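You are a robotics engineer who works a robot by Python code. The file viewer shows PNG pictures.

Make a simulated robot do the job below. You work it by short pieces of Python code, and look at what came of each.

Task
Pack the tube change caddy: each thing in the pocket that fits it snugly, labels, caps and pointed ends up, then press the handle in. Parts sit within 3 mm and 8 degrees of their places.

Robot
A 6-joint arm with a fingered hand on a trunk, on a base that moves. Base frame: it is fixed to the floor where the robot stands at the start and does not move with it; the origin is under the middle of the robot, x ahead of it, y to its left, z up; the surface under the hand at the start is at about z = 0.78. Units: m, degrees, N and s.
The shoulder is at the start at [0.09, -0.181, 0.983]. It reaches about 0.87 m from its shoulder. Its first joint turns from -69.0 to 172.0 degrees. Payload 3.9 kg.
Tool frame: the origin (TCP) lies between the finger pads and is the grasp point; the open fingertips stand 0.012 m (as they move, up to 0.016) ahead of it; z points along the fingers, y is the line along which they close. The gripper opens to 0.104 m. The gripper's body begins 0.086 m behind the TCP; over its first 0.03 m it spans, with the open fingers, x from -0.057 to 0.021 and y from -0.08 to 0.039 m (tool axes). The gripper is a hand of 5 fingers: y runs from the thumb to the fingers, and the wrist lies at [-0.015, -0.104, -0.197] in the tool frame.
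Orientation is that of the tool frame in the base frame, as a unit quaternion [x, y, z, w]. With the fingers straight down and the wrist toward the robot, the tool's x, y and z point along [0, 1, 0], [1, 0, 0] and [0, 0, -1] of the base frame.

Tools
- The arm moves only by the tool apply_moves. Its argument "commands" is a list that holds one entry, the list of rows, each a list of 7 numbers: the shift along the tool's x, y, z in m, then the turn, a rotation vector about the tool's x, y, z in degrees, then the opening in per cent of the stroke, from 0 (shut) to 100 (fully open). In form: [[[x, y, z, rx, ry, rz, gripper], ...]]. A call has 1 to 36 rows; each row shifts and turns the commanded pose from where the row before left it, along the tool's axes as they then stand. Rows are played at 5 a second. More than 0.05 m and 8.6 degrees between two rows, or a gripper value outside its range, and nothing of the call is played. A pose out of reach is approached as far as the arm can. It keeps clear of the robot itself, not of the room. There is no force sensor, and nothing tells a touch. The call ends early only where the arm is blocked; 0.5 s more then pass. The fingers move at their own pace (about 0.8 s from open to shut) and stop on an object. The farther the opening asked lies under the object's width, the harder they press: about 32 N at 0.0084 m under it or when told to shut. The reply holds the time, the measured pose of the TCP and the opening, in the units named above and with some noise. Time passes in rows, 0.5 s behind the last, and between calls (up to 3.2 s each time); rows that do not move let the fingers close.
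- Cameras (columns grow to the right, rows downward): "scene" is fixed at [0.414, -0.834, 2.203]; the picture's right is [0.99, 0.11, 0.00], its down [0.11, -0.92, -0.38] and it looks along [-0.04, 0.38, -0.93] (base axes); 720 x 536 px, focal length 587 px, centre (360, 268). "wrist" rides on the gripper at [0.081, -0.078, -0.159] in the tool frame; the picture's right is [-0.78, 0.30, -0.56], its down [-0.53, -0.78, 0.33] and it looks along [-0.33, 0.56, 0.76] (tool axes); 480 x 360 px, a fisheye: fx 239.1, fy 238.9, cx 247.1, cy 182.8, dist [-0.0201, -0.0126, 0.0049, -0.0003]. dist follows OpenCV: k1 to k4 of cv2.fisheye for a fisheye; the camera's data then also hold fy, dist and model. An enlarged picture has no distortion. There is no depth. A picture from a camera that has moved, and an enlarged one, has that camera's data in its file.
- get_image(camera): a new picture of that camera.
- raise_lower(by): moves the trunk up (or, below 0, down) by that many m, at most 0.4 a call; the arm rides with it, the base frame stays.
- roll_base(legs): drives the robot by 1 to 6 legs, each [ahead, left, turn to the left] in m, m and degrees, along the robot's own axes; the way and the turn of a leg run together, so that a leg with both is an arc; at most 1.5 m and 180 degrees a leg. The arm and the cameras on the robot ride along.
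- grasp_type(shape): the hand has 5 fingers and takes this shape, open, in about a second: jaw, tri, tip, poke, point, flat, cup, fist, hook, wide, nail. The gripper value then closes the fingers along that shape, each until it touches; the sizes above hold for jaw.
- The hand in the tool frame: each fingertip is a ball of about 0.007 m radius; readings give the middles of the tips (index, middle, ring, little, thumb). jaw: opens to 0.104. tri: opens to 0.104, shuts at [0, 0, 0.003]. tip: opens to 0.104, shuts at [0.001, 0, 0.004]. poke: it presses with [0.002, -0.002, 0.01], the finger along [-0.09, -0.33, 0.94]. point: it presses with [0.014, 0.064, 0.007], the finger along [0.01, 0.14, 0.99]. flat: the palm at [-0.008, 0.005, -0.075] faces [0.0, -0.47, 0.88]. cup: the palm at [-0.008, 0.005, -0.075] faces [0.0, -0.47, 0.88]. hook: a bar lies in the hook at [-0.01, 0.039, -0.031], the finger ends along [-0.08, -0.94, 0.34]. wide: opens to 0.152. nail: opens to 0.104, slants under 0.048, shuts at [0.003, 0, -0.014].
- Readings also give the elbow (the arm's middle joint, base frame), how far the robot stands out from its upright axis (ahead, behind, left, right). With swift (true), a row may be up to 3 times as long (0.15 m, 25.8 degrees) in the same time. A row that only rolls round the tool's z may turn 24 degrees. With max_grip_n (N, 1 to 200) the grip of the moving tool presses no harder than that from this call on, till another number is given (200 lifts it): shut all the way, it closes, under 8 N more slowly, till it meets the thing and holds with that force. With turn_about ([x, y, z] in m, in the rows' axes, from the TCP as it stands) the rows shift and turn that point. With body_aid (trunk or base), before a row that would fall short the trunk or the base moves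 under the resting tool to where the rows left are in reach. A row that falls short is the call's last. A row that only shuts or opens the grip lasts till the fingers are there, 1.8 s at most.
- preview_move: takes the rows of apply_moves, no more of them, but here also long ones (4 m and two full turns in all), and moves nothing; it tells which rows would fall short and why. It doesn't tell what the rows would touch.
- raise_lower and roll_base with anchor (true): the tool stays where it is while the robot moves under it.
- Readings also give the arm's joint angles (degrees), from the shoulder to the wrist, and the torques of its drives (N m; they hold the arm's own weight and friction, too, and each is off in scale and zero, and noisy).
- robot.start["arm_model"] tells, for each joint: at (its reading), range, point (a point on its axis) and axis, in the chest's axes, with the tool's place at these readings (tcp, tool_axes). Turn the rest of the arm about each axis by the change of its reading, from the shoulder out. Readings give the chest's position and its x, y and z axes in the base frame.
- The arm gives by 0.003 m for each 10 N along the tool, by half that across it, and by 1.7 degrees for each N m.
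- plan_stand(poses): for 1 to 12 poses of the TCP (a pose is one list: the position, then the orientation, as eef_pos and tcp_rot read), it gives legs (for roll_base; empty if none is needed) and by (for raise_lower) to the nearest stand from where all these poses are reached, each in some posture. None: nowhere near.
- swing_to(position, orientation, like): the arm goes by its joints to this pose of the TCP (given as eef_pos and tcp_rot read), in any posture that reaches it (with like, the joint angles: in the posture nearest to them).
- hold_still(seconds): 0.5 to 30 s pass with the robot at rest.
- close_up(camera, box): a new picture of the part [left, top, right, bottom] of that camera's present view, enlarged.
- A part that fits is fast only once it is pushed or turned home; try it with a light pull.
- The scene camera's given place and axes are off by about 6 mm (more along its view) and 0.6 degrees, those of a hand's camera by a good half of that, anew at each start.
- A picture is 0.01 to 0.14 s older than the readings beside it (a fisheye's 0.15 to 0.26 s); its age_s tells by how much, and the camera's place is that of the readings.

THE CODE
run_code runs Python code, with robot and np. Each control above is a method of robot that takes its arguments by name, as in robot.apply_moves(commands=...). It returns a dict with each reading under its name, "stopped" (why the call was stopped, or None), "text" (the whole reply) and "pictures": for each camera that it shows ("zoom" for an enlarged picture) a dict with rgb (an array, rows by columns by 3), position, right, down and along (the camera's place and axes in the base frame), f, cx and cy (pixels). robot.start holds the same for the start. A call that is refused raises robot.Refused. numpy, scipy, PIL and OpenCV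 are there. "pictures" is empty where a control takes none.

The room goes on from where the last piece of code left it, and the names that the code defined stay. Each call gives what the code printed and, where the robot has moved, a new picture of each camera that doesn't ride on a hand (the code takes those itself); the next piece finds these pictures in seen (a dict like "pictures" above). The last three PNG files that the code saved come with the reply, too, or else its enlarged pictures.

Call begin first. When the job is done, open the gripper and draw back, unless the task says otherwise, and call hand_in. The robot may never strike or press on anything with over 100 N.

Request:
begin()

```text
The code runs in /workdir/runs/start0.
time_s: 0.0
eef_pos: [0.2964, -0.4143, 1.1161]
tcp_rot: [0.707, 0.707, -0.001, 0.001]
gripper_width: 0.1036
shape: jaw
fingertips: [[0.0059, 0.0578, 0.0029], [-0.0107, 0.059, 0.0039], [-0.028, 0.0599, 0.0004], [-0.0432, 0.0566, -0.0196], [-0.0003, -0.0582, 0.0018]]
joint angles: [75.4, 118.8, 0.0, 118.3, 124.3, -95.5, 24.6]
joint torques: [-0.23, 6.41, -0.05, -3.52, -0.82, 0.67, 0.05]
elbow: [-0.0287, -0.4704, 1.0952]
trunk travel left (down, up): [-0.111, 0.346]
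robot x, y, heading: [0.001, -0.0007, -0.2]
stands out: [0.372, 0.284, 0.284, 0.554]
chest position: [0.0531, -0.0043, 0.9934]
chest axes: [[0.9516, 0.0012, -0.3073], [0.0, 1.0, 0.0038], [0.3073, -0.0036, 0.9516]]
at 0 s; pictures: scene
```

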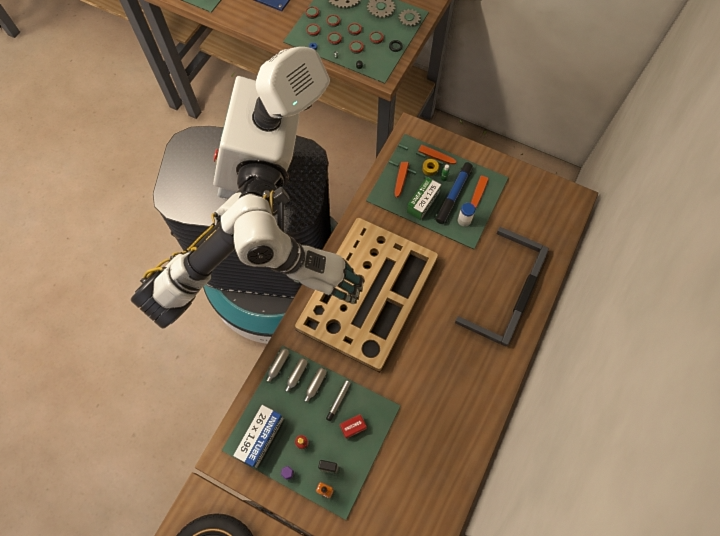

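```python
import numpy as np, json
from PIL import Image
print({k:(v if k not in ('pictures',) else list(v.keys())) for k,v in robot.start.items()})
def save(pic,name):
    Image.fromarray(pic['rgb']).save(name)
for i,box in enumerate([[280,205,460,380],[355,120,520,260],[210,340,410,525]]):
    r=robot.close_up(camera='scene',box=box)
    p=r['pictures']['zoom']; print({k:v for k,v in p.items() if k!='rgb'}, p['rgb'].shape)
    save(p,f'z{i}.png')
```

```text
{'stopped': None, 'text': 'time_s: 0.0\neef_pos: [0.2964, -0.4143, 1.1161]\ntcp_rot: [0.707, 0.707, -0.001, 0.001]\ngripper_width: 0.1036\nshape: jaw\nfingertips: [[0.0059, 0.0578, 0.0029], [-0.0107, 0.059, 0.0039], [-0.028, 0.0599, 0.0004], [-0.0432, 0.0566, -0.0196], [-0.0003, -0.0582, 0.0018]]\njoint angles: [75.4, 118.8, 0.0, 118.3, 124.3, -95.5, 24.6]\njoint torques: [-0.23, 6.41, -0.05, -3.52, -0.82, 0.67, 0.05]\nelbow: [-0.0287, -0.4704, 1.0952]\ntrunk travel left (down, up): [-0.111, 0.346]\nrobot x, y, heading: [0.001, -0.0007, -0.2]\nstands out: [0.372, 0.284, 0.284, 0.554]\nchest position: [0.0531, -0.0043, 0.9934]\nchest axes: [[0.9516, 0.0012, -0.3073], [0.0, 1.0, 0.0038], [0.3073, -0.0036, 0.9516]]', 'time_s': 0.0, 'eef_pos': [0.2964, -0.4143, 1.1161], 'tcp_rot': [0.707, 0.707, -0.001, 0.001], 'gripper_width': 0.1036, 'shape': 'jaw', 'fingertips': [[0.0059, 0.0578, 0.0029], [-0.0107, 0.059, 0.0039], [-0.028, 0.0599, 0.0004], [-0.0432, 0.0566, -0.0196], [-0.0003, -0.0582, 0.0018]], 'joint angles': [75.4, 118.8, 0.0, 118.3, 124.3, -95.5, 24.6], 'joint torques': [-0.23, 6.41, -0.05, -3.52, -0.82, 0.67, 0.05], 'elbow': [-0.0287, -0.4704, 1.0952], 'trunk travel left (down, up)': [-0.111, 0.346], 'robot x, y, heading': [0.001, -0.0007, -0.2], 'stands out': [0.372, 0.284, 0.284, 0.554], 'chest position': [0.0531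, -0.0043, 0.9934], 'chest axes': [[0.9516, 0.0012, -0.3073], [0.0, 1.0, 0.0038], [0.3073, -0.0036, 0.9516]], 'pictures': ['scene', 'wrist'], 'arm_model': {'at': [75.36, 118.78, 0.0, 118.33, 124.31, -95.47, 24.58], 'range': [[-66.0, 170.0], [-23.0, 147.0], [0.0, 0.0], [2.0, 144.0], [-164.0, 164.0], [-115.0, 115.0], [-172.0, 172.0]], 'point': [[0.0385, -0.1079, 0.0012], [0.0385, -0.1776, 0.0014], [-0.0079, -0.2645, 0.0138], [-0.1086, -0.4672, 0.0715], [-0.0743, -0.4496, 0.1654], [0.0317, -0.4195, 0.3501], [0.0767, -0.4198, 0.3185]], 'axis': [[-0.0012, -1.0, 0.0036], [-0.2517, -0.0032, -0.9678], [0.0, 0.0, 0.0], [-0.8477, 0.4832, 0.2189], [0.4432, 0.4183, 0.7928], [0.2369, -0.9077, 0.3464], [0.8184, -0.0057, -0.5746]], 'slides': [False, False, False, False, False, False, False], 'tcp': [0.1918, -0.4059, 0.1945], 'tool_axes': [[0.0023, 1.0, -0.0066], [0.9515, -0.0002, 0.3078], [0.3077, -0.007, -0.9514]]}}
{'position': array([ 0.414, -0.834,  2.203]), 'right': array([0.9934, 0.1147, 0.    ]), 'down': array([ 0.1061, -0.9191, -0.3794]), 'along': array([-0.0435,  0.3769, -0.9252]), 'f': 1797.3, 'cx': 329.4, 'cy': 193.0, 'age_s': 0.1} (536, 720, 3)
{'position': array([ 0.414, -0.834,  2.203]), 'right': array([0.9934, 0.1147, 0.    ]), 'down': array([ 0.1061, -0.9191, -0.3794]), 'along': array([-0.0435,  0.3769, -0.9252]), 'f': 2246.7, 'cx': 63.3, 'cy': 566.6, 'age_s': 0.1} (536, 720, 3)
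{'position': array([ 0.414, -0.834,  2.203]), 'right': array([0.9934, 0.1147, 0.    ]), 'down': array([ 0.1061, -0.9191, -0.3794]), 'along': array([-0.0435,  0.3769, -0.9252]), 'f': 1700.2, 'cx': 504.9, 'cy': -208.6, 'age_s': 0.1} (536, 720, 3)
at 0 s; pictures: z0.png, z1.png, z2.png
```

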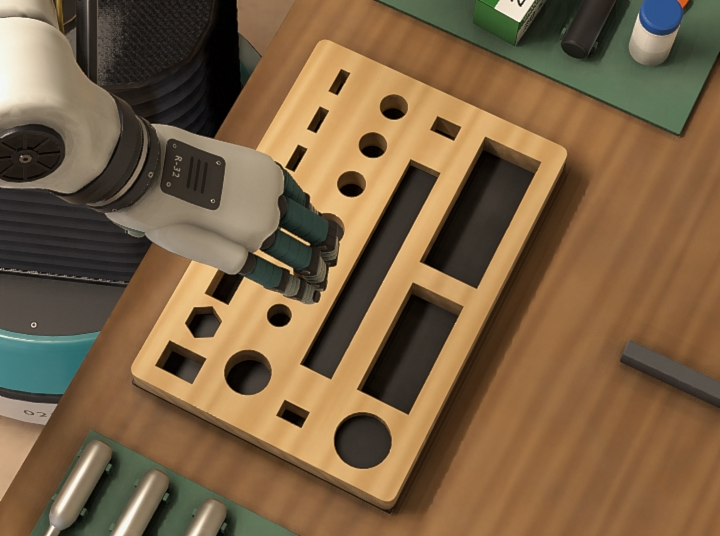

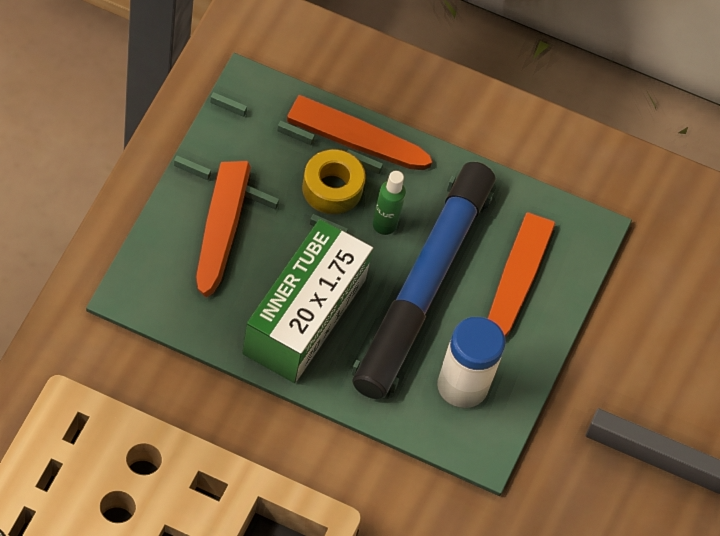

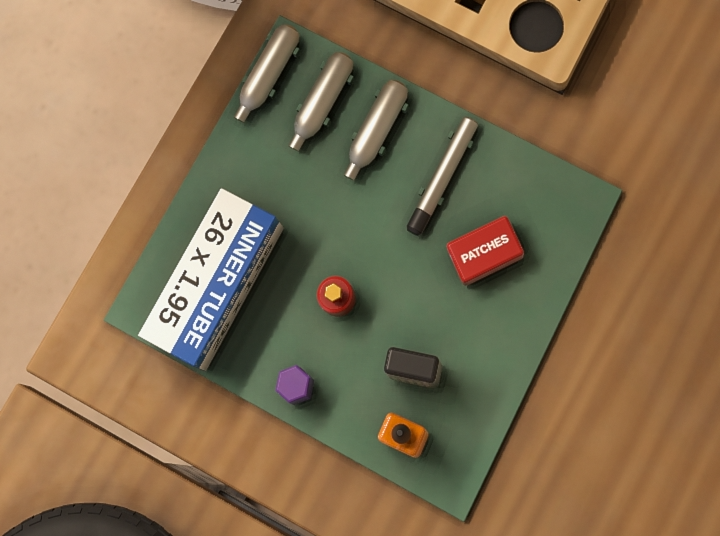

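```python
import time, os
print(os.getcwd())
r=robot.get_image(camera='wrist')
p=r['pictures']['wrist']; print({k:v for k,v in p.items() if k!='rgb'}, p['rgb'].shape)
save(p,'w.png')
for i,box in enumerate([[440,215,570,355],[360,135,450,215]]):
    r=robot.close_up(camera='scene',box=box)
    p=r['pictures']['zoom']; print({k:v for k,v in p.items() if k!='rgb'}, p['rgb'].shape)
    save(p,f'z{i}.png')
print(r['text'])
```

```text
/workdir/runs/start0
{'position': array([ 0.2168, -0.3336,  1.2735]), 'right': array([ 0.2954, -0.7769,  0.5559]), 'down': array([-0.7773, -0.5338, -0.333 ]), 'along': array([ 0.5555, -0.3337, -0.7616]), 'f': 239.1, 'cx': 247.1, 'cy': 182.8, 'fy': 238.9, 'dist': array([-0.0201, -0.0126,  0.0049, -0.0003]), 'model': 'fisheye', 'age_s': 0.202} (360, 480, 3)
{'position': array([ 0.414, -0.834,  2.203]), 'right': array([0.9934, 0.1147, 0.    ]), 'down': array([ 0.1061, -0.9191, -0.3794]), 'along': array([-0.0435,  0.3769, -0.9252]), 'f': 2246.7, 'cx': -195.1, 'cy': 202.9, 'age_s': 0.1} (536, 720, 3)
{'position': array([ 0.414, -0.834,  2.203]), 'right': array([0.9934, 0.1147, 0.    ]), 'down': array([ 0.1061, -0.9191, -0.3794]), 'along': array([-0.0435,  0.3769, -0.9252]), 'f': 3931.7, 'cx': 58.5, 'cy': 891.1, 'age_s': 0.1} (536, 720, 3)
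6.70 times; it has an f, cx and cy of its own
at 0 s; pictures: w.png, z0.png, z1.png
```

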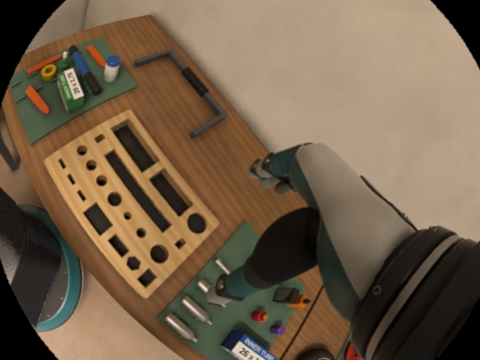

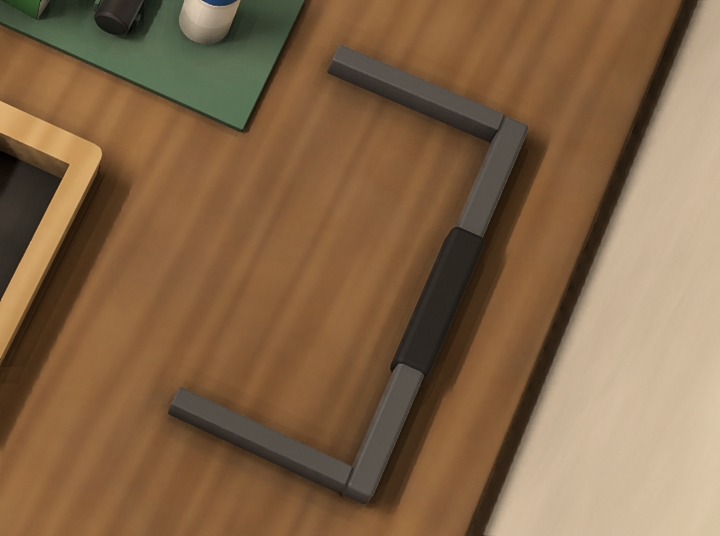

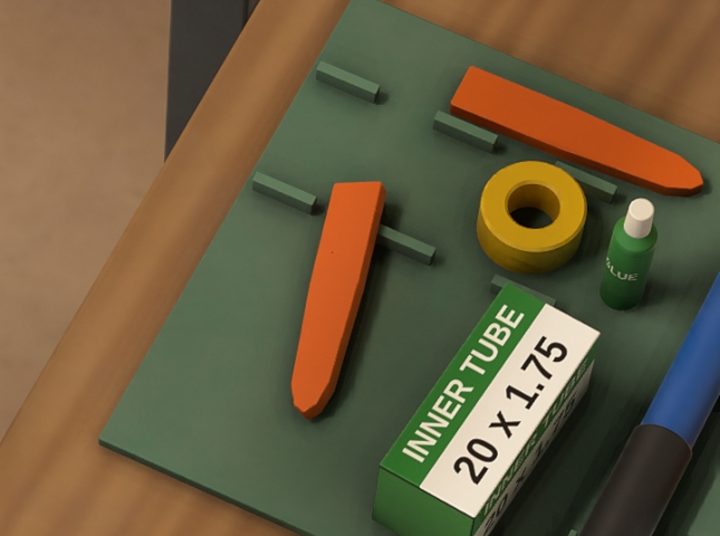

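```python
lib = r'''
import numpy as np, cv2, pickle, time
from PIL import Image, ImageDraw
from scipy.spatial.transform import Rotation as Rot, Slerp
np.set_printoptions(precision=4, suppress=True, linewidth=160)
def save(pic,name):
    a = pic['rgb'] if isinstance(pic,dict) else pic
    Image.fromarray(np.ascontiguousarray(a)).save(name)
def camR(p): return np.stack([p['right'],p['down'],p['along']],1)
def proj(p,X):
    X=np.atleast_2d(np.asarray(X,float)); c=(X-p['position'])@camR(p)
    if p.get('model')=='fisheye':
        r=np.hypot(c[:,0],c[:,1]); th=np.arctan2(r,c[:,2]); k=p['dist']
        td=th*(1+k[0]*th**2+k[1]*th**4+k[2]*th**6+k[3]*th**8); s=td/np.maximum(r,1e-12)
        return np.stack([p['f']*c[:,0]*s+p['cx'],p['fy']*c[:,1]*s+p['cy']],1)
    return np.stack([p['f']*c[:,0]/c[:,2]+p['cx'],p.get('fy',p['f'])*c[:,1]/c[:,2]+p['cy']],1)
def ray(p,uv):
    uv=np.atleast_2d(np.asarray(uv,float))
    x=(uv[:,0]-p['cx'])/p['f']; y=(uv[:,1]-p['cy'])/p.get('fy',p['f'])
    if p.get('model')=='fisheye':
        td=np.hypot(x,y); th=td.copy(); k=p['dist']
        for _ in range(20): th=td/(1+k[0]*th**2+k[1]*th**4+k[2]*th**6+k[3]*th**8)
        s=np.sin(th)/np.maximum(td,1e-12); d=np.stack([x*s,y*s,np.cos(th)],1)
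    else:
        d=np.stack([x,y,np.ones_like(x)],1); d/=np.linalg.norm(d,axis=1)[:,None]
    return d@camR(p).T
def onz(p,uv,z):
    d=ray(p,uv); t=(z-p['position'][2])/d[:,2]
    return p['position']+d*t[:,None]
def unit(v):
    v=np.asarray(v,float); return v/np.linalg.norm(v)
'''
open('lib.py','w').write(lib); exec(lib)
S=robot.start['pictures']['scene']
print({k:v for k,v in S.items() if k!='rgb'})
for n,uv,z in [('cad',[[359,218],[439,253],[381,371],[295,328]],0.81),('matA',[[400,133],[507,170],[474,248],[366,201]],0.783),('matB',[[281,346],[401,406],[347,518],[222,450]],0.783),('handle',[[497,231],[549,249],[508,346],[456,320]],0.79),('table',[[406,113],[598,191],[195,467]],0.78)]:
    print(n); print(onz(S,uv,z))
r=robot.close_up(camera='wrist',box=[30,100,230,310])
p=r['pictures']['zoom']; print({k:v for k,v in p.items() if k!='rgb'}, p['rgb'].shape); save(p,'z0.png')
print(r['text'])
```

```text
{'position': array([ 0.414, -0.834,  2.203]), 'right': array([0.9934, 0.1147, 0.    ]), 'down': array([ 0.1061, -0.9191, -0.3794]), 'along': array([-0.0435,  0.3769, -0.9252]), 'f': 586.8, 'cx': 360.0, 'cy': 268.0, 'age_s': 0.1}
cad
[[ 0.3294 -0.1241  0.81  ]
 [ 0.5472 -0.2013  0.81  ]
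 [ 0.429  -0.5255  0.81  ]
 [ 0.2078 -0.4435  0.81  ]]
matA
[[ 0.4137  0.1763  0.783 ]
 [ 0.7232  0.0872  0.783 ]
 [ 0.6411 -0.1639  0.783 ]
 [ 0.3408 -0.0563  0.783 ]]
matB
[[ 0.1766 -0.4857  0.783 ]
 [ 0.4852 -0.5978  0.783 ]
 [ 0.3875 -0.8565  0.783 ]
 [ 0.0815 -0.7457  0.783 ]]
handle
[[ 0.6989 -0.1103  0.79  ]
 [ 0.8366 -0.1474  0.79  ]
 [ 0.7343 -0.4232  0.79  ]
 [ 0.6033 -0.3709  0.79  ]]
table
[[ 0.4249  0.2504  0.78  ]
 [ 0.9756  0.0503  0.78  ]
 [ 0.0267 -0.7895  0.78  ]]
{'position': array([ 0.2168, -0.3336,  1.2735]), 'right': array([ 0.2954, -0.7769,  0.5559]), 'down': array([-0.7773, -0.5338, -0.333 ]), 'along': array([ 0.5555, -0.3337, -0.7616]), 'f': 303.7, 'cx': 501.7, 'cy': 177.1, 'age_s': 0.202} (480, 480, 3)
1.27 times; it has an f, cx and cy of its own
at 0 s; pictures: z0.png
```

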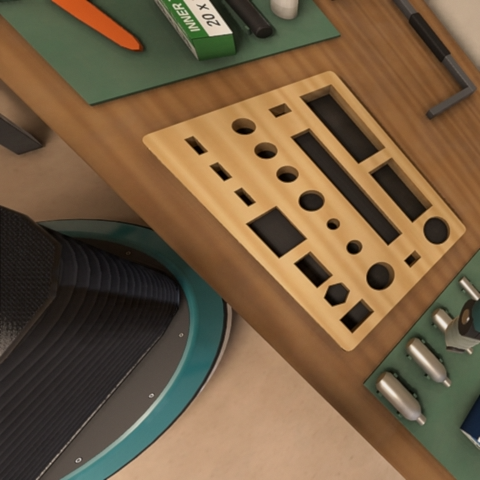

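```python
lib2 = r'''
AM=robot.start['arm_model']
Q0=np.array(AM['at']); JP=np.array(AM['point']); JA=np.array(AM['axis']); JR=np.array(AM['range'])
ACT=[0,1,3,4,5,6]
for i in ACT: JA[i]=unit(JA[i])
def orth(M):
    u,s,v=np.linalg.svd(M); return u@v
TCP0=np.array(AM['tcp']); RT0=orth(np.array(AM['tool_axes']).T)
def rodr(a,th):
    K=np.array([[0,-a[2],a[1]],[a[2],0,-a[0]],[-a[1],a[0],0]]); return np.eye(3)+np.sin(th)*K+(1-np.cos(th))*K@K
def fk(q,chest):
    cp,cR=chest; R=cR.copy(); t=cp.copy(); pts=[]; axs=[]
    for i in range(7):
        pts.append(R@JP[i]+t); axs.append(R@JA[i])
        if i==2: continue
        Ri=rodr(JA[i],np.radians(q[i]-Q0[i])); t=t+R@(JP[i]-Ri@JP[i]); R=R@Ri
    return R@TCP0+t, R@RT0, np.array(pts), np.array(axs)
def ik(p,R,q0,chest,it=60):
    q=np.array(q0,float)
    for k in range(it):
        pp,RR,pts,axs=fk(q,chest)
        e=np.r_[p-pp,0.3*Rot.from_matrix(R@RR.T).as_rotvec()]
        if np.linalg.norm(e)<1e-4: break
        J=np.array([np.r_[np.cross(axs[i],pp-pts[i]),0.3*axs[i]] for i in ACT]).T
        dq=J.T@np.linalg.solve(J@J.T+1e-4*np.eye(6),e); m=np.abs(dq).max()
        if m>0.3: dq*=0.3/m
        q[ACT]+=np.degrees(dq); q=np.clip(q,JR[:,0],JR[:,1])
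    return q,np.linalg.norm(e)
def margin(q): return min(min(q[i]-JR[i,0],JR[i,1]-q[i]) for i in ACT)
class St: pass
st=St(); st.last=robot.start; st.grip=100.0
def upd(r):
    if 'eef_pos' in r: st.last=r
    return r
def pose(r=None):
    r=r or st.last; return np.array(r['eef_pos']),Rot.from_quat(r['tcp_rot']).as_matrix()
def chest(r=None):
    r=r or st.last; return np.array(r['chest position']),orth(np.array(r['chest axes']).T)
def joints(): return np.array(st.last['joint angles'])
def rv(R): return np.degrees(Rot.from_matrix(R).as_rotvec())
def Rv(v): return Rot.from_rotvec(np.radians(np.asarray(v,float))).as_matrix()
def Rz(a): return Rv([0,0,a])
def Rx(a): return Rv([a,0,0])
def Ry(a): return Rv([0,a,0])
RD=np.array([[0,1,0],[1,0,0],[0,0,-1.]]).T
def quat(R): return Rot.from_matrix(R).as_quat().tolist()
'''
open('lib2.py','w').write(lib2); exec(lib2)
print(fk(joints(),chest())[:3], pose())
for i in range(6):
    r=upd(robot.hold_still(seconds=0.5)); p=robot.get_image(camera='wrist')
    w=p['pictures']['wrist']
    print(r['time_s'],r['eef_pos'],r['tcp_rot'],r['gripper_width'],r['joint angles'],r['joint torques'],r['robot x, y, heading'],w['position'],w['along'])
print(p.keys(), p['text'])
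```

```text
(array([ 0.2952, -0.4109,  1.1183]), array([[ 0.0012,  1.    ,  0.001 ],
       [ 1.    , -0.0012, -0.0031],
       [-0.0031,  0.001 , -1.    ]]), array([[ 0.0901, -0.1122,  0.9823],
       [ 0.0902, -0.1819,  0.9822],
       [ 0.0498, -0.2688,  1.0079],
       [-0.0284, -0.4718,  1.093 ],
       [ 0.033 , -0.4546,  1.172 ],
       [ 0.1905, -0.4251,  1.3154],
       [ 0.2236, -0.4253,  1.2715]])) (array([ 0.2964, -0.4143,  1.1161]), array([[ 0.    ,  1.    ,  0.    ],
       [ 1.    ,  0.    , -0.0028],
       [-0.0028,  0.    , -1.    ]]))
0.5 [0.2961, -0.4142, 1.1162] [0.707, 0.707, -0.001, -0.001] 0.1036 [75.3, 118.9, 0.0, 118.3, 124.4, -95.4, 24.5] [-0.05, 6.41, -0.05, -3.25, -0.84, 0.62, 0.07] [0.001, -0.0007, -0.2] [ 0.2168 -0.3336  1.2738] [ 0.5546 -0.3334 -0.7624]
1.0 [0.296, -0.4141, 1.1162] [0.707, 0.707, -0.001, -0.001] 0.1036 [75.3, 118.9, 0.0, 118.3, 124.4, -95.4, 24.5] [-0.84, 6.14, -0.08, -3.68, -0.88, 0.64, 0.05] [0.001, -0.0007, -0.2] [ 0.2166 -0.3335  1.2738] [ 0.555  -0.3332 -0.7622]
1.5 [0.2963, -0.4143, 1.1161] [0.707, 0.707, -0.001, -0.001] 0.1036 [75.3, 118.8, 0.0, 118.3, 124.4, -95.5, 24.5] [-0.36, 6.48, -0.04, -3.49, -0.82, 0.65, 0.05] [0.001, -0.0007, -0.2] [ 0.2168 -0.3337  1.2738] [ 0.5547 -0.3329 -0.7625]
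2.0 [0.2963, -0.4143, 1.1161] [0.707, 0.707, -0.001, -0.001] 0.1036 [75.3, 118.8, 0.0, 118.3, 124.4, -95.5, 24.5] [-0.28, 6.56, -0.07, -3.54, -0.82, 0.66, 0.05] [0.001, -0.0007, -0.2] [ 0.2168 -0.3337  1.2737] [ 0.5548 -0.3329 -0.7625]
2.5 [0.2963, -0.4143, 1.1161] [0.707, 0.707, -0.001, -0.001] 0.1036 [75.3, 118.8, 0.0, 118.3, 124.4, -95.5, 24.5] [-0.35, 6.65, -0.07, -3.53, -0.81, 0.66, 0.06] [0.001, -0.0007, -0.2] [ 0.2168 -0.3337  1.2738] [ 0.5548 -0.3329 -0.7625]
3.1 [0.2962, -0.4143, 1.1161] [0.707, 0.707, -0.001, -0.001] 0.1036 [75.3, 118.8, 0.0, 118.3, 124.4, -95.5, 24.5] [-0.39, 6.69, -0.07, -3.53, -0.82, 0.65, 0.05] [0.001, -0.0007, -0.2] [ 0.2168 -0.3337  1.2738] [ 0.5548 -0.3329 -0.7625]
dict_keys(['stopped', 'text', 'taken', 'pictures']) taken
at 3 s; pictures: scene
```

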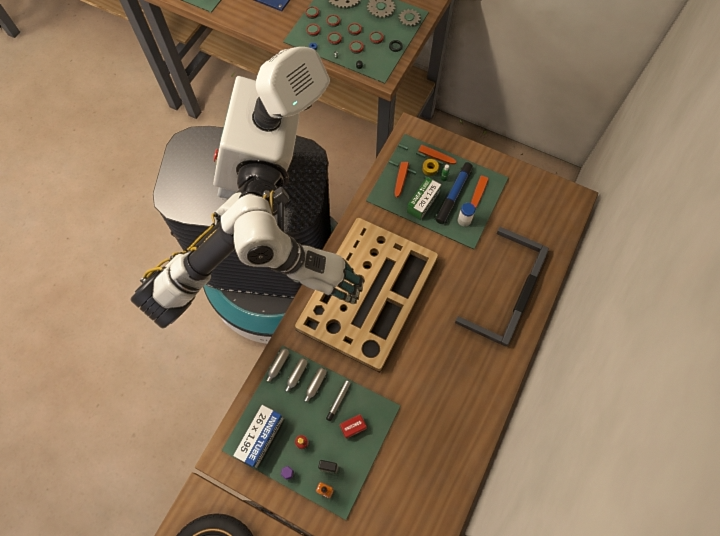

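```python
def grip(g,n=1,maxn=None):
    kw={} if maxn is None else dict(max_grip_n=maxn)
    r=upd(robot.apply_moves(commands=[[[0,0,0,0,0,0,float(g)]]*n],**kw)); st.grip=float(g); return r
ims=[]; TIPS={}
for sh in ['tip','tri','nail','jaw']:
    r=upd(robot.grasp_type(shape=sh)); print(sh,r['gripper_width'],r['fingertips'])
    row=[]
    for g in [100,70,50,35,20,10,0]:
        r=grip(g); TIPS[sh,g]=np.array(r['fingertips'])
        print('  ',g,r['gripper_width'],r['fingertips'], r['eef_pos'])
        if g in (50,20):
            row.append(robot.get_image(camera='wrist')['pictures']['wrist']['rgb'])
    row.append(cv2.resize(robot.close_up(camera='scene',box=[290,235,380,315])['pictures']['zoom']['rgb'],(484,360)))
    ims.append(np.hstack(row))
print(r.keys(), r['pictures'].keys())
save(np.vstack(ims),'a.png')
```

```text
tip 0.0977 [[-0.0001, 0.0577, 0.0018], [-0.009, -0.0034, -0.0418], [-0.0244, -0.007, -0.052], [-0.037, -0.0088, -0.0552], [-0.0003, -0.0582, 0.0018]]
   100 0.0977 [[-0.0001, 0.0577, 0.0018], [-0.0092, -0.0036, -0.0467], [-0.025, -0.0059, -0.0552], [-0.0359, -0.0078, -0.061], [-0.0007, -0.0602, 0.0013]] [0.2949, -0.4123, 1.118]
   70 0.0724 [[-0.0001, 0.0416, 0.0035], [-0.0092, -0.0036, -0.0467], [-0.025, -0.0059, -0.0552], [-0.0369, -0.0081, -0.0623], [0.0009, -0.0437, 0.0027]] [0.2953, -0.4127, 1.1177]
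   50 0.0509 [[-0.0002, 0.0323, 0.0037], [-0.0092, -0.0036, -0.0467], [-0.025, -0.0059, -0.0552], [-0.0364, -0.0072, -0.0621], [0.0, -0.0341, 0.0026]] [0.2953, -0.4127, 1.1177]
   35 0.033 [[0.0, 0.0257, 0.0046], [-0.0092, -0.0036, -0.0467], [-0.025, -0.0059, -0.0552], [-0.0364, -0.0072, -0.0621], [-0.0003, -0.0262, 0.0032]] [0.2953, -0.4127, 1.1177]
   20 0.0169 [[0.0016, 0.0154, 0.0039], [-0.0082, -0.0044, -0.0477], [-0.0248, -0.0066, -0.0567], [-0.0364, -0.0072, -0.0621], [0.0, -0.0154, 0.002]] [0.2953, -0.4127, 1.1177]
   10 0.0112 [[0.0015, 0.0095, 0.0026], [-0.0082, -0.0044, -0.0477], [-0.0248, -0.0066, -0.0567], [-0.0364, -0.0072, -0.0621], [0.0, -0.0082, 0.0023]] [0.2953, -0.4127, 1.1177]
   0 0.0001 [[0.0029, 0.0054, 0.004], [-0.0088, -0.0034, -0.0498], [-0.0251, -0.0064, -0.057], [-0.0361, -0.0083, -0.063], [-0.0002, -0.0038, 0.003]] [0.2953, -0.4127, 1.1177]
tri 0.0976 [[0.0072, 0.0548, 0.0046], [-0.0095, 0.0561, 0.0039], [-0.0251, -0.0064, -0.057], [-0.0356, -0.0081, -0.0611], [-0.0006, -0.051, 0.0037]]
   100 0.1029 [[0.0092, 0.0566, 0.0031], [-0.0085, 0.0588, 0.004], [-0.025, -0.0074, -0.0563], [-0.0356, -0.0081, -0.0611], [-0.0001, -0.0589, 0.0023]] [0.2953, -0.4127, 1.1177]
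   70 0.0682 [[0.0094, 0.0416, 0.0036], [-0.0092, 0.0419, 0.0036], [-0.025, -0.0074, -0.0563], [-0.0356, -0.0081, -0.0611], [0.0004, -0.0404, 0.0033]] [0.2953, -0.4127, 1.1177]
   50 0.0521 [[0.0089, 0.0329, 0.0038], [-0.0097, 0.034, 0.0041], [-0.0253, -0.0068, -0.0554], [-0.0356, -0.0081, -0.0611], [0.0002, -0.034, 0.0035]] [0.2953, -0.4127, 1.1177]
   35 0.0371 [[0.0086, 0.0251, 0.0037], [-0.0096, 0.0252, 0.0035], [-0.0253, -0.0068, -0.0554], [-0.0372, -0.0079, -0.0608], [0.0001, -0.0257, 0.003]] [0.2953, -0.4127, 1.1177]
   20 0.0224 [[0.0089, 0.0164, 0.0027], [-0.0094, 0.0158, 0.0032], [-0.0249, -0.0073, -0.0558], [-0.0364, -0.0082, -0.0619], [0.0011, -0.0159, 0.0017]] [0.2953, -0.4127, 1.1177]
   10 0.0114 [[0.0078, 0.0124, 0.0043], [-0.0086, 0.0116, 0.0041], [-0.0249, -0.0073, -0.0558], [-0.0364, -0.0082, -0.0619], [0.0006, -0.0124, 0.0016]] [0.2953, -0.4127, 1.1177]
   0 0.0 [[0.0066, 0.0038, 0.0039], [-0.0101, -0.0012, 0.0017], [-0.0248, -0.0072, -0.0584], [-0.0363, -0.0078, -0.0639], [-0.0005, -0.0014, 0.0001]] [0.2953, -0.4126, 1.1177]
nail 0.0928 [[0.0014, 0.0562, 0.0031], [-0.0094, -0.0055, -0.0463], [-0.0251, -0.0064, -0.0553], [-0.0365, -0.0078, -0.0633], [-0.0001, -0.0532, 0.0041]]
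   100 0.0976 [[0.0012, 0.0585, 0.0025], [-0.0094, -0.004, -0.0472], [-0.0251, -0.0064, -0.0553], [-0.0369, -0.0084, -0.0622], [-0.0003, -0.0588, 0.0018]] [0.2953, -0.4127, 1.1177]
   70 0.0734 [[0.0001, 0.0404, 0.0047], [-0.0094, -0.0035, -0.0482], [-0.0254, -0.0071, -0.0569], [-0.0363, -0.0084, -0.0631], [0.0002, -0.0402, 0.0038]] [0.2953, -0.4127, 1.1177]
   50 0.0538 [[0.0008, 0.0282, -0.0104], [-0.0094, -0.0035, -0.0482], [-0.0246, -0.0071, -0.0563], [-0.0377, -0.0085, -0.063], [0.0001, -0.0289, -0.0099]] [0.2953, -0.4127, 1.1177]
   35 0.0361 [[0.0018, 0.0249, -0.0131], [-0.0088, -0.0042, -0.0472], [-0.0247, -0.0064, -0.0544], [-0.0364, -0.0073, -0.0626], [0.0013, -0.0253, -0.0144]] [0.2953, -0.4127, 1.1177]
   20 0.0196 [[0.0025, 0.0164, -0.0145], [-0.0091, -0.0038, -0.0472], [-0.0249, -0.0071, -0.0555], [-0.0356, -0.0083, -0.0614], [0.0012, -0.0179, -0.0146]] [0.2953, -0.4127, 1.1177]
   10 0.0103 [[0.0033, 0.0119, -0.0136], [-0.0087, -0.004, -0.0467], [-0.0249, -0.0071, -0.0555], [-0.0369, -0.0081, -0.061], [0.0033, -0.0126, -0.0149]] [0.2953, -0.4127, 1.1177]
   0 0.0001 [[0.0041, 0.0026, -0.0142], [-0.0091, -0.0037, -0.0491], [-0.0249, -0.0071, -0.0555], [-0.0363, -0.0072, -0.0632], [0.0028, -0.0072, -0.0153]] [0.2953, -0.4127, 1.1177]
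jaw 0.0952 [[0.0063, 0.0554, 0.0038], [-0.0114, 0.0515, 0.0047], [-0.0283, 0.0552, 0.0011], [-0.0439, 0.0459, -0.0141], [0.0006, -0.0556, 0.0033]]
   100 0.0972 [[0.0057, 0.0582, 0.0035], [-0.0109, 0.0594, 0.0039], [-0.0273, 0.0587, 0.0], [-0.0428, 0.0556, -0.0195], [-0.0002, -0.0587, 0.0008]] [0.2953, -0.4127, 1.1177]
   70 0.0739 [[0.0063, 0.0429, 0.0042], [-0.0111, 0.0429, 0.0037], [-0.0265, 0.0444, 0.0001], [-0.0429, 0.046, -0.0144], [0.0003, -0.0438, 0.0025]] [0.2953, -0.4127, 1.1177]
   50 0.0518 [[0.006, 0.0331, 0.0041], [-0.011, 0.0327, 0.004], [-0.0265, 0.0337, 0.0], [-0.0431, 0.0354, -0.0114], [-0.0003, -0.0341, 0.0032]] [0.2953, -0.4127, 1.1177]
   35 0.0358 [[0.0057, 0.0246, 0.003], [-0.0115, 0.025, 0.004], [-0.0274, 0.0266, 0.0001], [-0.0428, 0.0284, -0.0123], [-0.0001, -0.0251, 0.0029]] [0.2953, -0.4127, 1.1177]
   20 0.0221 [[0.0072, 0.0183, 0.004], [-0.0117, 0.0166, 0.0043], [-0.0271, 0.018, -0.0004], [-0.0423, 0.0198, -0.0122], [0.0002, -0.0176, 0.003]] [0.2953, -0.4127, 1.1177]
   10 0.0113 [[0.0057, 0.0083, 0.0019], [-0.0106, 0.01, 0.0029], [-0.0264, 0.0131, -0.0001], [-0.042, 0.0149, -0.0121], [0.0008, -0.0068, 0.0007]] [0.2953, -0.4127, 1.1177]
   0 0.0001 [[0.0062, 0.001, 0.004], [-0.0103, 0.0034, 0.0024], [-0.0262, 0.0047, 0.0], [-0.0428, 0.0063, -0.0126], [-0.0015, -0.0037, 0.0021]] [0.2953, -0.4127, 1.1177]
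dict_keys(['stopped', 'text', 'time_s', 'eef_pos', 'tcp_rot', 'gripper_width', 'shape', 'fingertips', 'joint angles', 'joint torques', 'elbow', "joints allow a turn about the tool's z of", 'trunk travel left (down, up)', 'robot x, y, heading', 'stands out', 'chest position', 'chest axes', 'pictures']) dict_keys([])
at 40 s; pictures: scene, a.png
```

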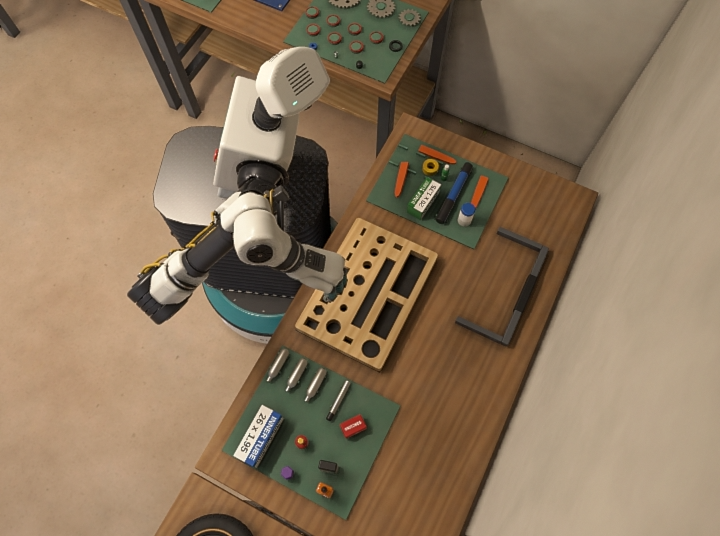

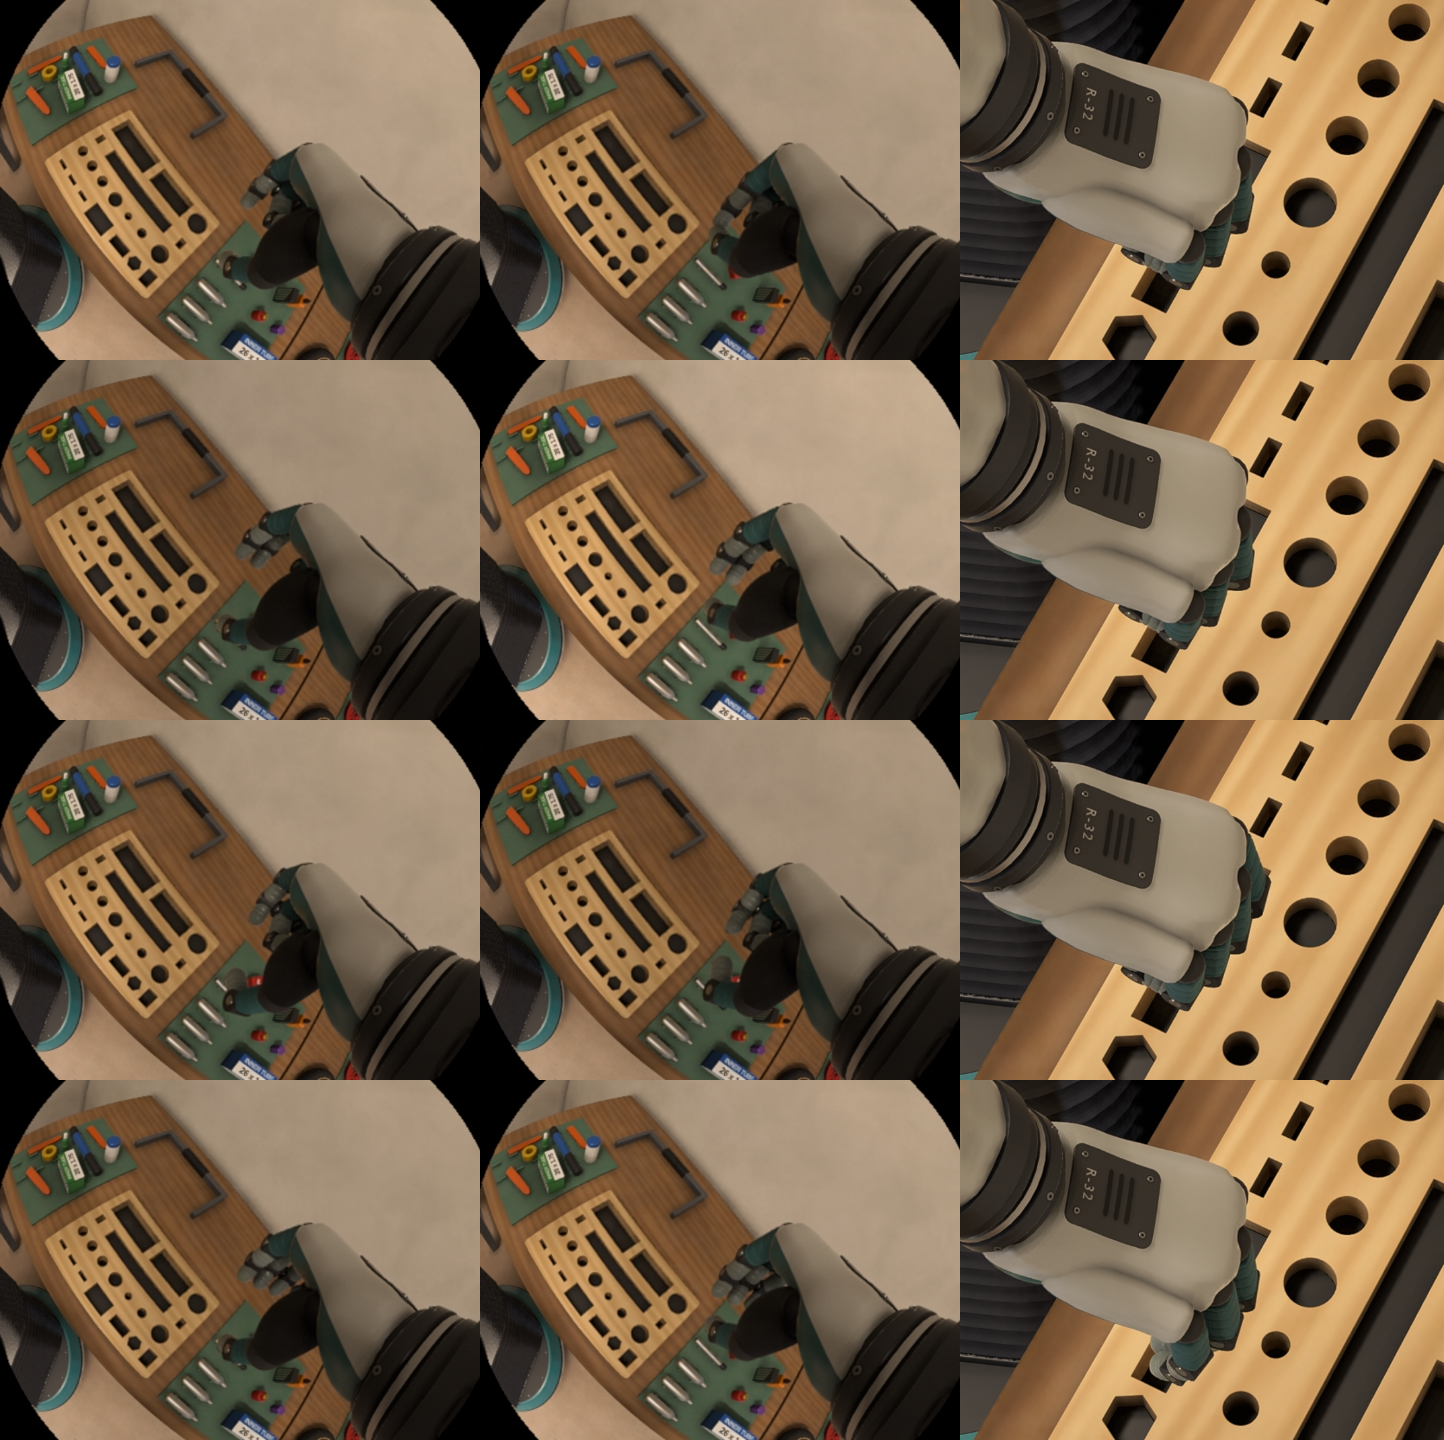

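```python
upd(robot.grasp_type(shape='tip')); grip(20)
CH={0.0:chest()}
h=0
for d in [0.08,0.08,0.08,0.08]:
    r=upd(robot.raise_lower(by=d)); h+=d; CH[round(h,2)]=chest()
    print(r['text'])
```

```text
time_s: 46.2
eef_pos: [0.2955, -0.4126, 1.1974]
tcp_rot: [0.707, 0.707, -0.002, 0.0]
gripper_width: 0.0202
shape: tip
fingertips: [[0.0005, 0.0163, 0.0039], [-0.0081, -0.0042, -0.048], [-0.0249, -0.0064, -0.0559], [-0.0366, -0.008, -0.0612], [-0.0008, -0.0193, 0.0033]]
joint angles: [62.3, 119.3, 0.0, 118.7, 122.2, -89.9, 24.5]
joint torques: [0.67, 6.81, -0.03, -3.6, -0.82, 0.62, 0.02]
elbow: [-0.0464, -0.4679, 1.2016]
trunk travel left (down, up): [-0.191, 0.266]
robot x, y, heading: [0.001, -0.0008, -0.2]
stands out: [0.34, 0.284, 0.284, 0.553]
chest position: [0.0217, -0.0056, 1.0815]
chest axes: [[0.9823, 0.0008, -0.1873], [0.0, 1.0, 0.0041], [0.1873, -0.004, 0.9823]]
time_s: 47.8
eef_pos: [0.2937, -0.4123, 1.279]
tcp_rot: [0.707, 0.707, 0.0, 0.0]
gripper_width: 0.0202
shape: tip
fingertips: [[0.0005, 0.0163, 0.0039], [-0.0081, -0.0042, -0.048], [-0.0249, -0.0064, -0.0559], [-0.0366, -0.008, -0.0612], [-0.0008, -0.0193, 0.0033]]
joint angles: [51.8, 120.5, 0.0, 118.1, 121.3, -84.9, 24.0]
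joint torques: [1.15, 8.77, -0.04, -3.63, -0.9, 0.62, 0.08]
elbow: [-0.0682, -0.4674, 1.3005]
trunk travel left (down, up): [-0.271, 0.186]
robot x, y, heading: [0.001, -0.0007, -0.2]
stands out: [0.338, 0.284, 0.284, 0.549]
chest position: [-0.0044, -0.0043, 1.1645]
chest axes: [[0.9957, 0.0004, -0.093], [0.0, 1.0, 0.0036], [0.093, -0.0036, 0.9957]]
time_s: 49.3
eef_pos: [0.2944, -0.4129, 1.3584]
tcp_rot: [0.707, 0.707, 0.0, 0.001]
gripper_width: 0.0202
shape: tip
fingertips: [[0.0005, 0.0163, 0.0039], [-0.0081, -0.0042, -0.048], [-0.0249, -0.0064, -0.0559], [-0.0366, -0.008, -0.0612], [-0.0008, -0.0193, 0.0033]]
joint angles: [44.3, 122.3, 0.0, 117.5, 121.3, -80.8, 23.2]
joint torques: [1.32, 9.18, -0.12, -4.25, -0.83, 0.69, 0.0]
elbow: [-0.079, -0.4613, 1.3979]
trunk travel left (down, up): [-0.351, 0.106]
robot x, y, heading: [0.001, -0.0007, -0.2]
stands out: [0.338, 0.284, 0.284, 0.545]
chest position: [-0.0219, -0.0047, 1.2463]
chest axes: [[0.9995, 0.0002, -0.0308], [0.0, 1.0, 0.004], [0.0308, -0.004, 0.9995]]
time_s: 50.9
eef_pos: [0.2934, -0.4129, 1.438]
tcp_rot: [0.707, 0.707, 0.001, 0.001]
gripper_width: 0.0202
shape: tip
fingertips: [[0.0005, 0.0163, 0.0039], [-0.0081, -0.0042, -0.048], [-0.0249, -0.0064, -0.0559], [-0.0366, -0.008, -0.0612], [-0.0008, -0.0193, 0.0033]]
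joint angles: [40.7, 123.0, 0.0, 117.4, 121.3, -78.8, 23.0]
joint torques: [1.66, 9.36, -0.1, -4.3, -0.87, 0.68, 0.0]
elbow: [-0.0844, -0.46, 1.4841]
trunk travel left (down, up): [-0.431, 0.026]
robot x, y, heading: [0.001, -0.0007, -0.2]
stands out: [0.337, 0.284, 0.284, 0.543]
chest position: [-0.0306, -0.0042, 1.3288]
chest axes: [[1.0, 0.0, -0.0017], [0.0, 1.0, 0.0041], [0.0017, -0.0041, 1.0]]
at 51 s; pictures: scene
```

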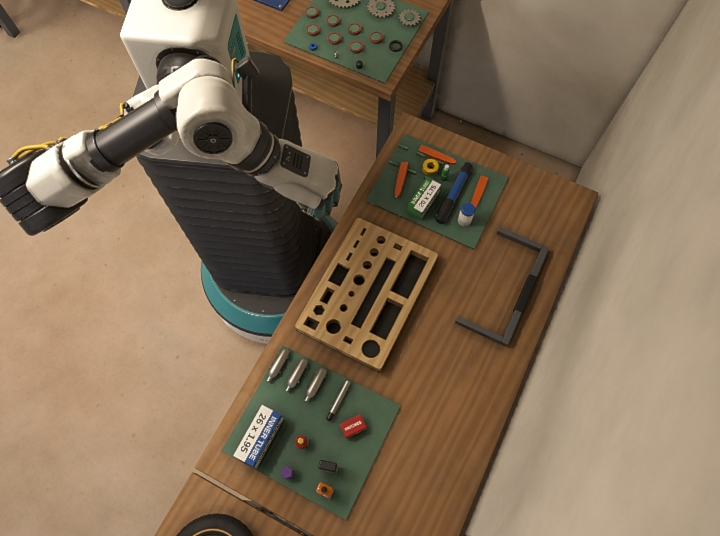

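```python
lib3 = r'''
TH=-20.0
E1=Rz(TH)@[1,0,0]; E2=Rz(TH)@[0,1,0]; UP=np.array([0,0,1.])
def T2B(a,b,z): return E1*a+E2*b+UP*z
def B2T(X):
    X=np.asarray(X,float); return np.stack([X@E1,X@E2,X[...,2]],-1)
def zoom(cam,box):
    p=robot.close_up(camera=cam,box=[int(round(b)) for b in box])['pictures']['zoom']; p['cam']=cam
    return p
def wpic():
    p=robot.get_image(camera='wrist')['pictures']['wrist']; p['cam']='wrist'; return p
def tiles(cam,box,sz):
    l,t,r,b=box; W,H=(720,536) if cam=='scene' else (480,360)
    sw,sh=sz; l=max(l,0);t=max(t,0);r=min(r,W);b=min(b,H)
    nx=max(1,int(np.ceil((r-l-sw)/(sw*0.88)))+1); ny=max(1,int(np.ceil((b-t-sh)/(sh*0.88)))+1)
    xs=np.linspace(l,r-sw,nx) if nx>1 else [np.clip((l+r-sw)/2,0,W-sw)]
    ys=np.linspace(t,b-sh,ny) if ny>1 else [np.clip((t+b-sh)/2,0,H-sh)]
    return [zoom(cam,[x,y,x+sw,y+sh]) for y in ys for x in xs]
def sample(pics,X):
    shp=X.shape[:-1]; X=X.reshape(-1,3); out=np.zeros((len(X),3),np.float32); best=np.zeros(len(X))
    for p in pics:
        uv=proj(p,X); H,W=p['rgb'].shape[:2]; d=(X-p['position'])@p['along']
        m=np.minimum(np.minimum(uv[:,0]-1,W-2-uv[:,0]),np.minimum(uv[:,1]-1,H-2-uv[:,1])); m[d<=0]=-1
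        if p.get('model')=='fisheye': m=np.where(m>0,1e-3,-1)
        ok=m>best
        if not ok.any(): continue
        uv=(uv+PIXOFF).astype(np.float32).reshape(shp+(2,))
        im=cv2.remap(p['rgb'],uv[...,0],uv[...,1],cv2.INTER_LINEAR).reshape(-1,3)
        out[ok]=im[ok]; best[ok]=m[ok]
    return out.reshape(shp+(3,)).astype(np.uint8)
PIXOFF=-0.5
def ortho(pics,a0,a1,b0,b1,z,res):
    # picture: up = +a (away), left = +b
    a=np.arange(a1,a0,-res); b=np.arange(b1,b0,-res); A,B=np.meshgrid(a,b,indexing='ij')
    X=A[...,None]*E1+B[...,None]*E2+z*UP
    return sample(pics,X)
def gridded(im,a1,b1,res,step=0.02):
    im=im.copy(); H,W=im.shape[:2]
    for a in np.arange(np.floor(a1/step)*step,a1-H*res,-step):
        y=int(round((a1-a)/res)); cv2.line(im,(0,y),(8,y),(255,255,0),1); cv2.putText(im,'%d'%round(a*1000),(10,y+4),0,0.38,(255,255,0),1,cv2.LINE_AA)
    for b in np.arange(np.floor(b1/step)*step,b1-W*res,-step):
        x=int(round((b1-b)/res)); cv2.line(im,(x,0),(x,8),(255,255,0),1); cv2.putText(im,'%d'%round(b*1000),(x-14,20),0,0.38,(255,255,0),1,cv2.LINE_AA)
    return im
'''
open('lib3.py','w').write(lib3); exec(lib3)
t0=time.time()
SC0=tiles('scene',[355,125,515,255],(120,89))+tiles('scene',[288,212,445,378],(120,89))+tiles('scene',[215,340,408,525],(120,89))+tiles('scene',[448,222,556,352],(120,89))
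print(len(SC0),time.time()-t0)
im=ortho(SC0,0.28,0.88,-0.72,0.36,0.79,0.0007); save(gridded(im,0.88,0.36,0.0007,0.05),'a.png')
```

```text
16 7.284419775009155
at 51 s; pictures: a.png
```

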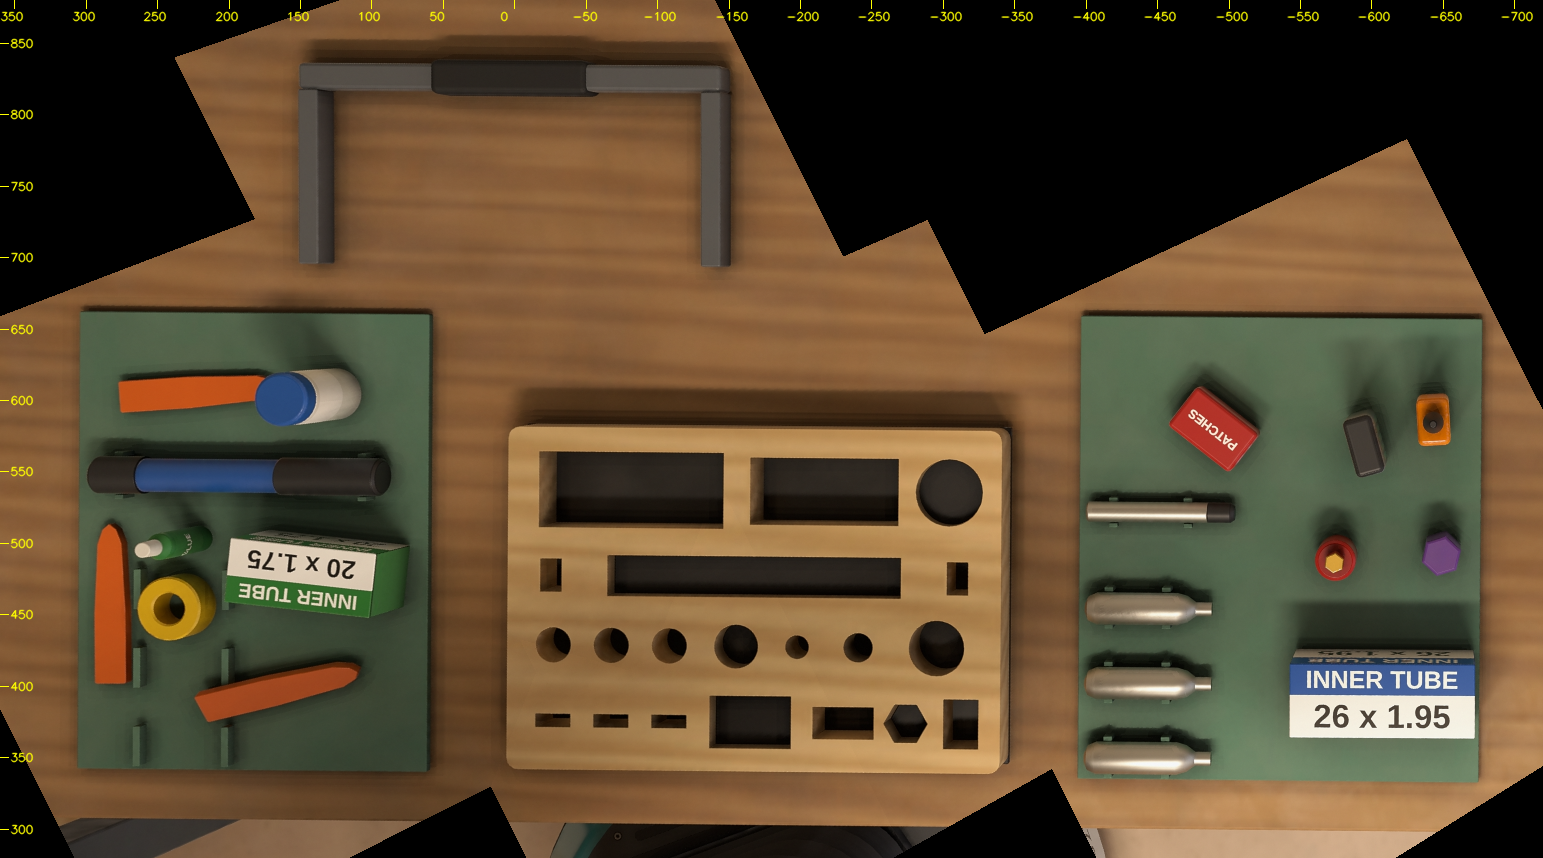

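```python
def Rdown(yaw): return Rz(TH+yaw)@RD   # yaw relative to the table frame
Qs=joints()
def ranges(vals,step):
    out=[];
    for v in vals:
        if out and v-out[-1][1]<=step: out[-1][1]=v
        else: out.append([v,v])
    return out
spots={'cadNL':(0.375,-0.03),'cadNR':(0.375,-0.31),'cadFL':(0.54,-0.08),'cadFR':(0.54,-0.30),'matA_n':(0.39,0.17),'matA_f':(0.6,0.22),'matB_n':(0.35,-0.44),'matB_r':(0.39,-0.6),'matB_f':(0.58,-0.64),'handle':(0.82,0)}
for h in [0.0,0.08,0.16,0.24]:
    print('trunk',h)
    for n,(a,b) in spots.items():
        ok=[]
        for yaw in range(-180,180,15):
            q,e=ik(T2B(a,b,0.81),Rdown(yaw),[30,60,0,80,90,-60,0],CH[h])
            if e<1e-3 and margin(q)>3: ok.append(yaw)
        print('  ',n,ranges(ok,15))
```

```text
trunk 0.0
   cadNL []
   cadNR []
   cadFL [[45, 90]]
   cadFR [[-120, -90], [120, 120]]
   matA_n []
   matA_f []
   matB_n []
   matB_r []
   matB_f [[-120, -105]]
   handle [[-45, 60]]
trunk 0.08
   cadNL []
   cadNR []
   cadFL [[-45, 90]]
   cadFR [[-105, -60], [105, 105]]
   matA_n []
   matA_f [[75, 120]]
   matB_n []
   matB_r []
   matB_f [[-105, -90], [15, 15]]
   handle [[-30, 30]]
trunk 0.16
   cadNL [[90, 90]]
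   cadNR [[165, 165]]
   cadFL [[-75, 105]]
   cadFR [[-60, -30], [75, 105]]
   matA_n []
   matA_f [[60, 105]]
   matB_n []
   matB_r [[75, 90]]
   matB_f [[-90, 0]]
   handle []
trunk 0.24
   cadNL [[30, 105]]
   cadNR [[-75, -30], [120, 150]]
   cadFL [[-90, 120]]
   cadFR [[-90, 120]]
   matA_n []
   matA_f [[45, 75]]
   matB_n [[-180, -165], [135, 165]]
   matB_r [[-150, -135], [60, 60]]
   matB_f [[-60, -45]]
   handle []
at 51 s; pictures: none, as the robot has not moved
```

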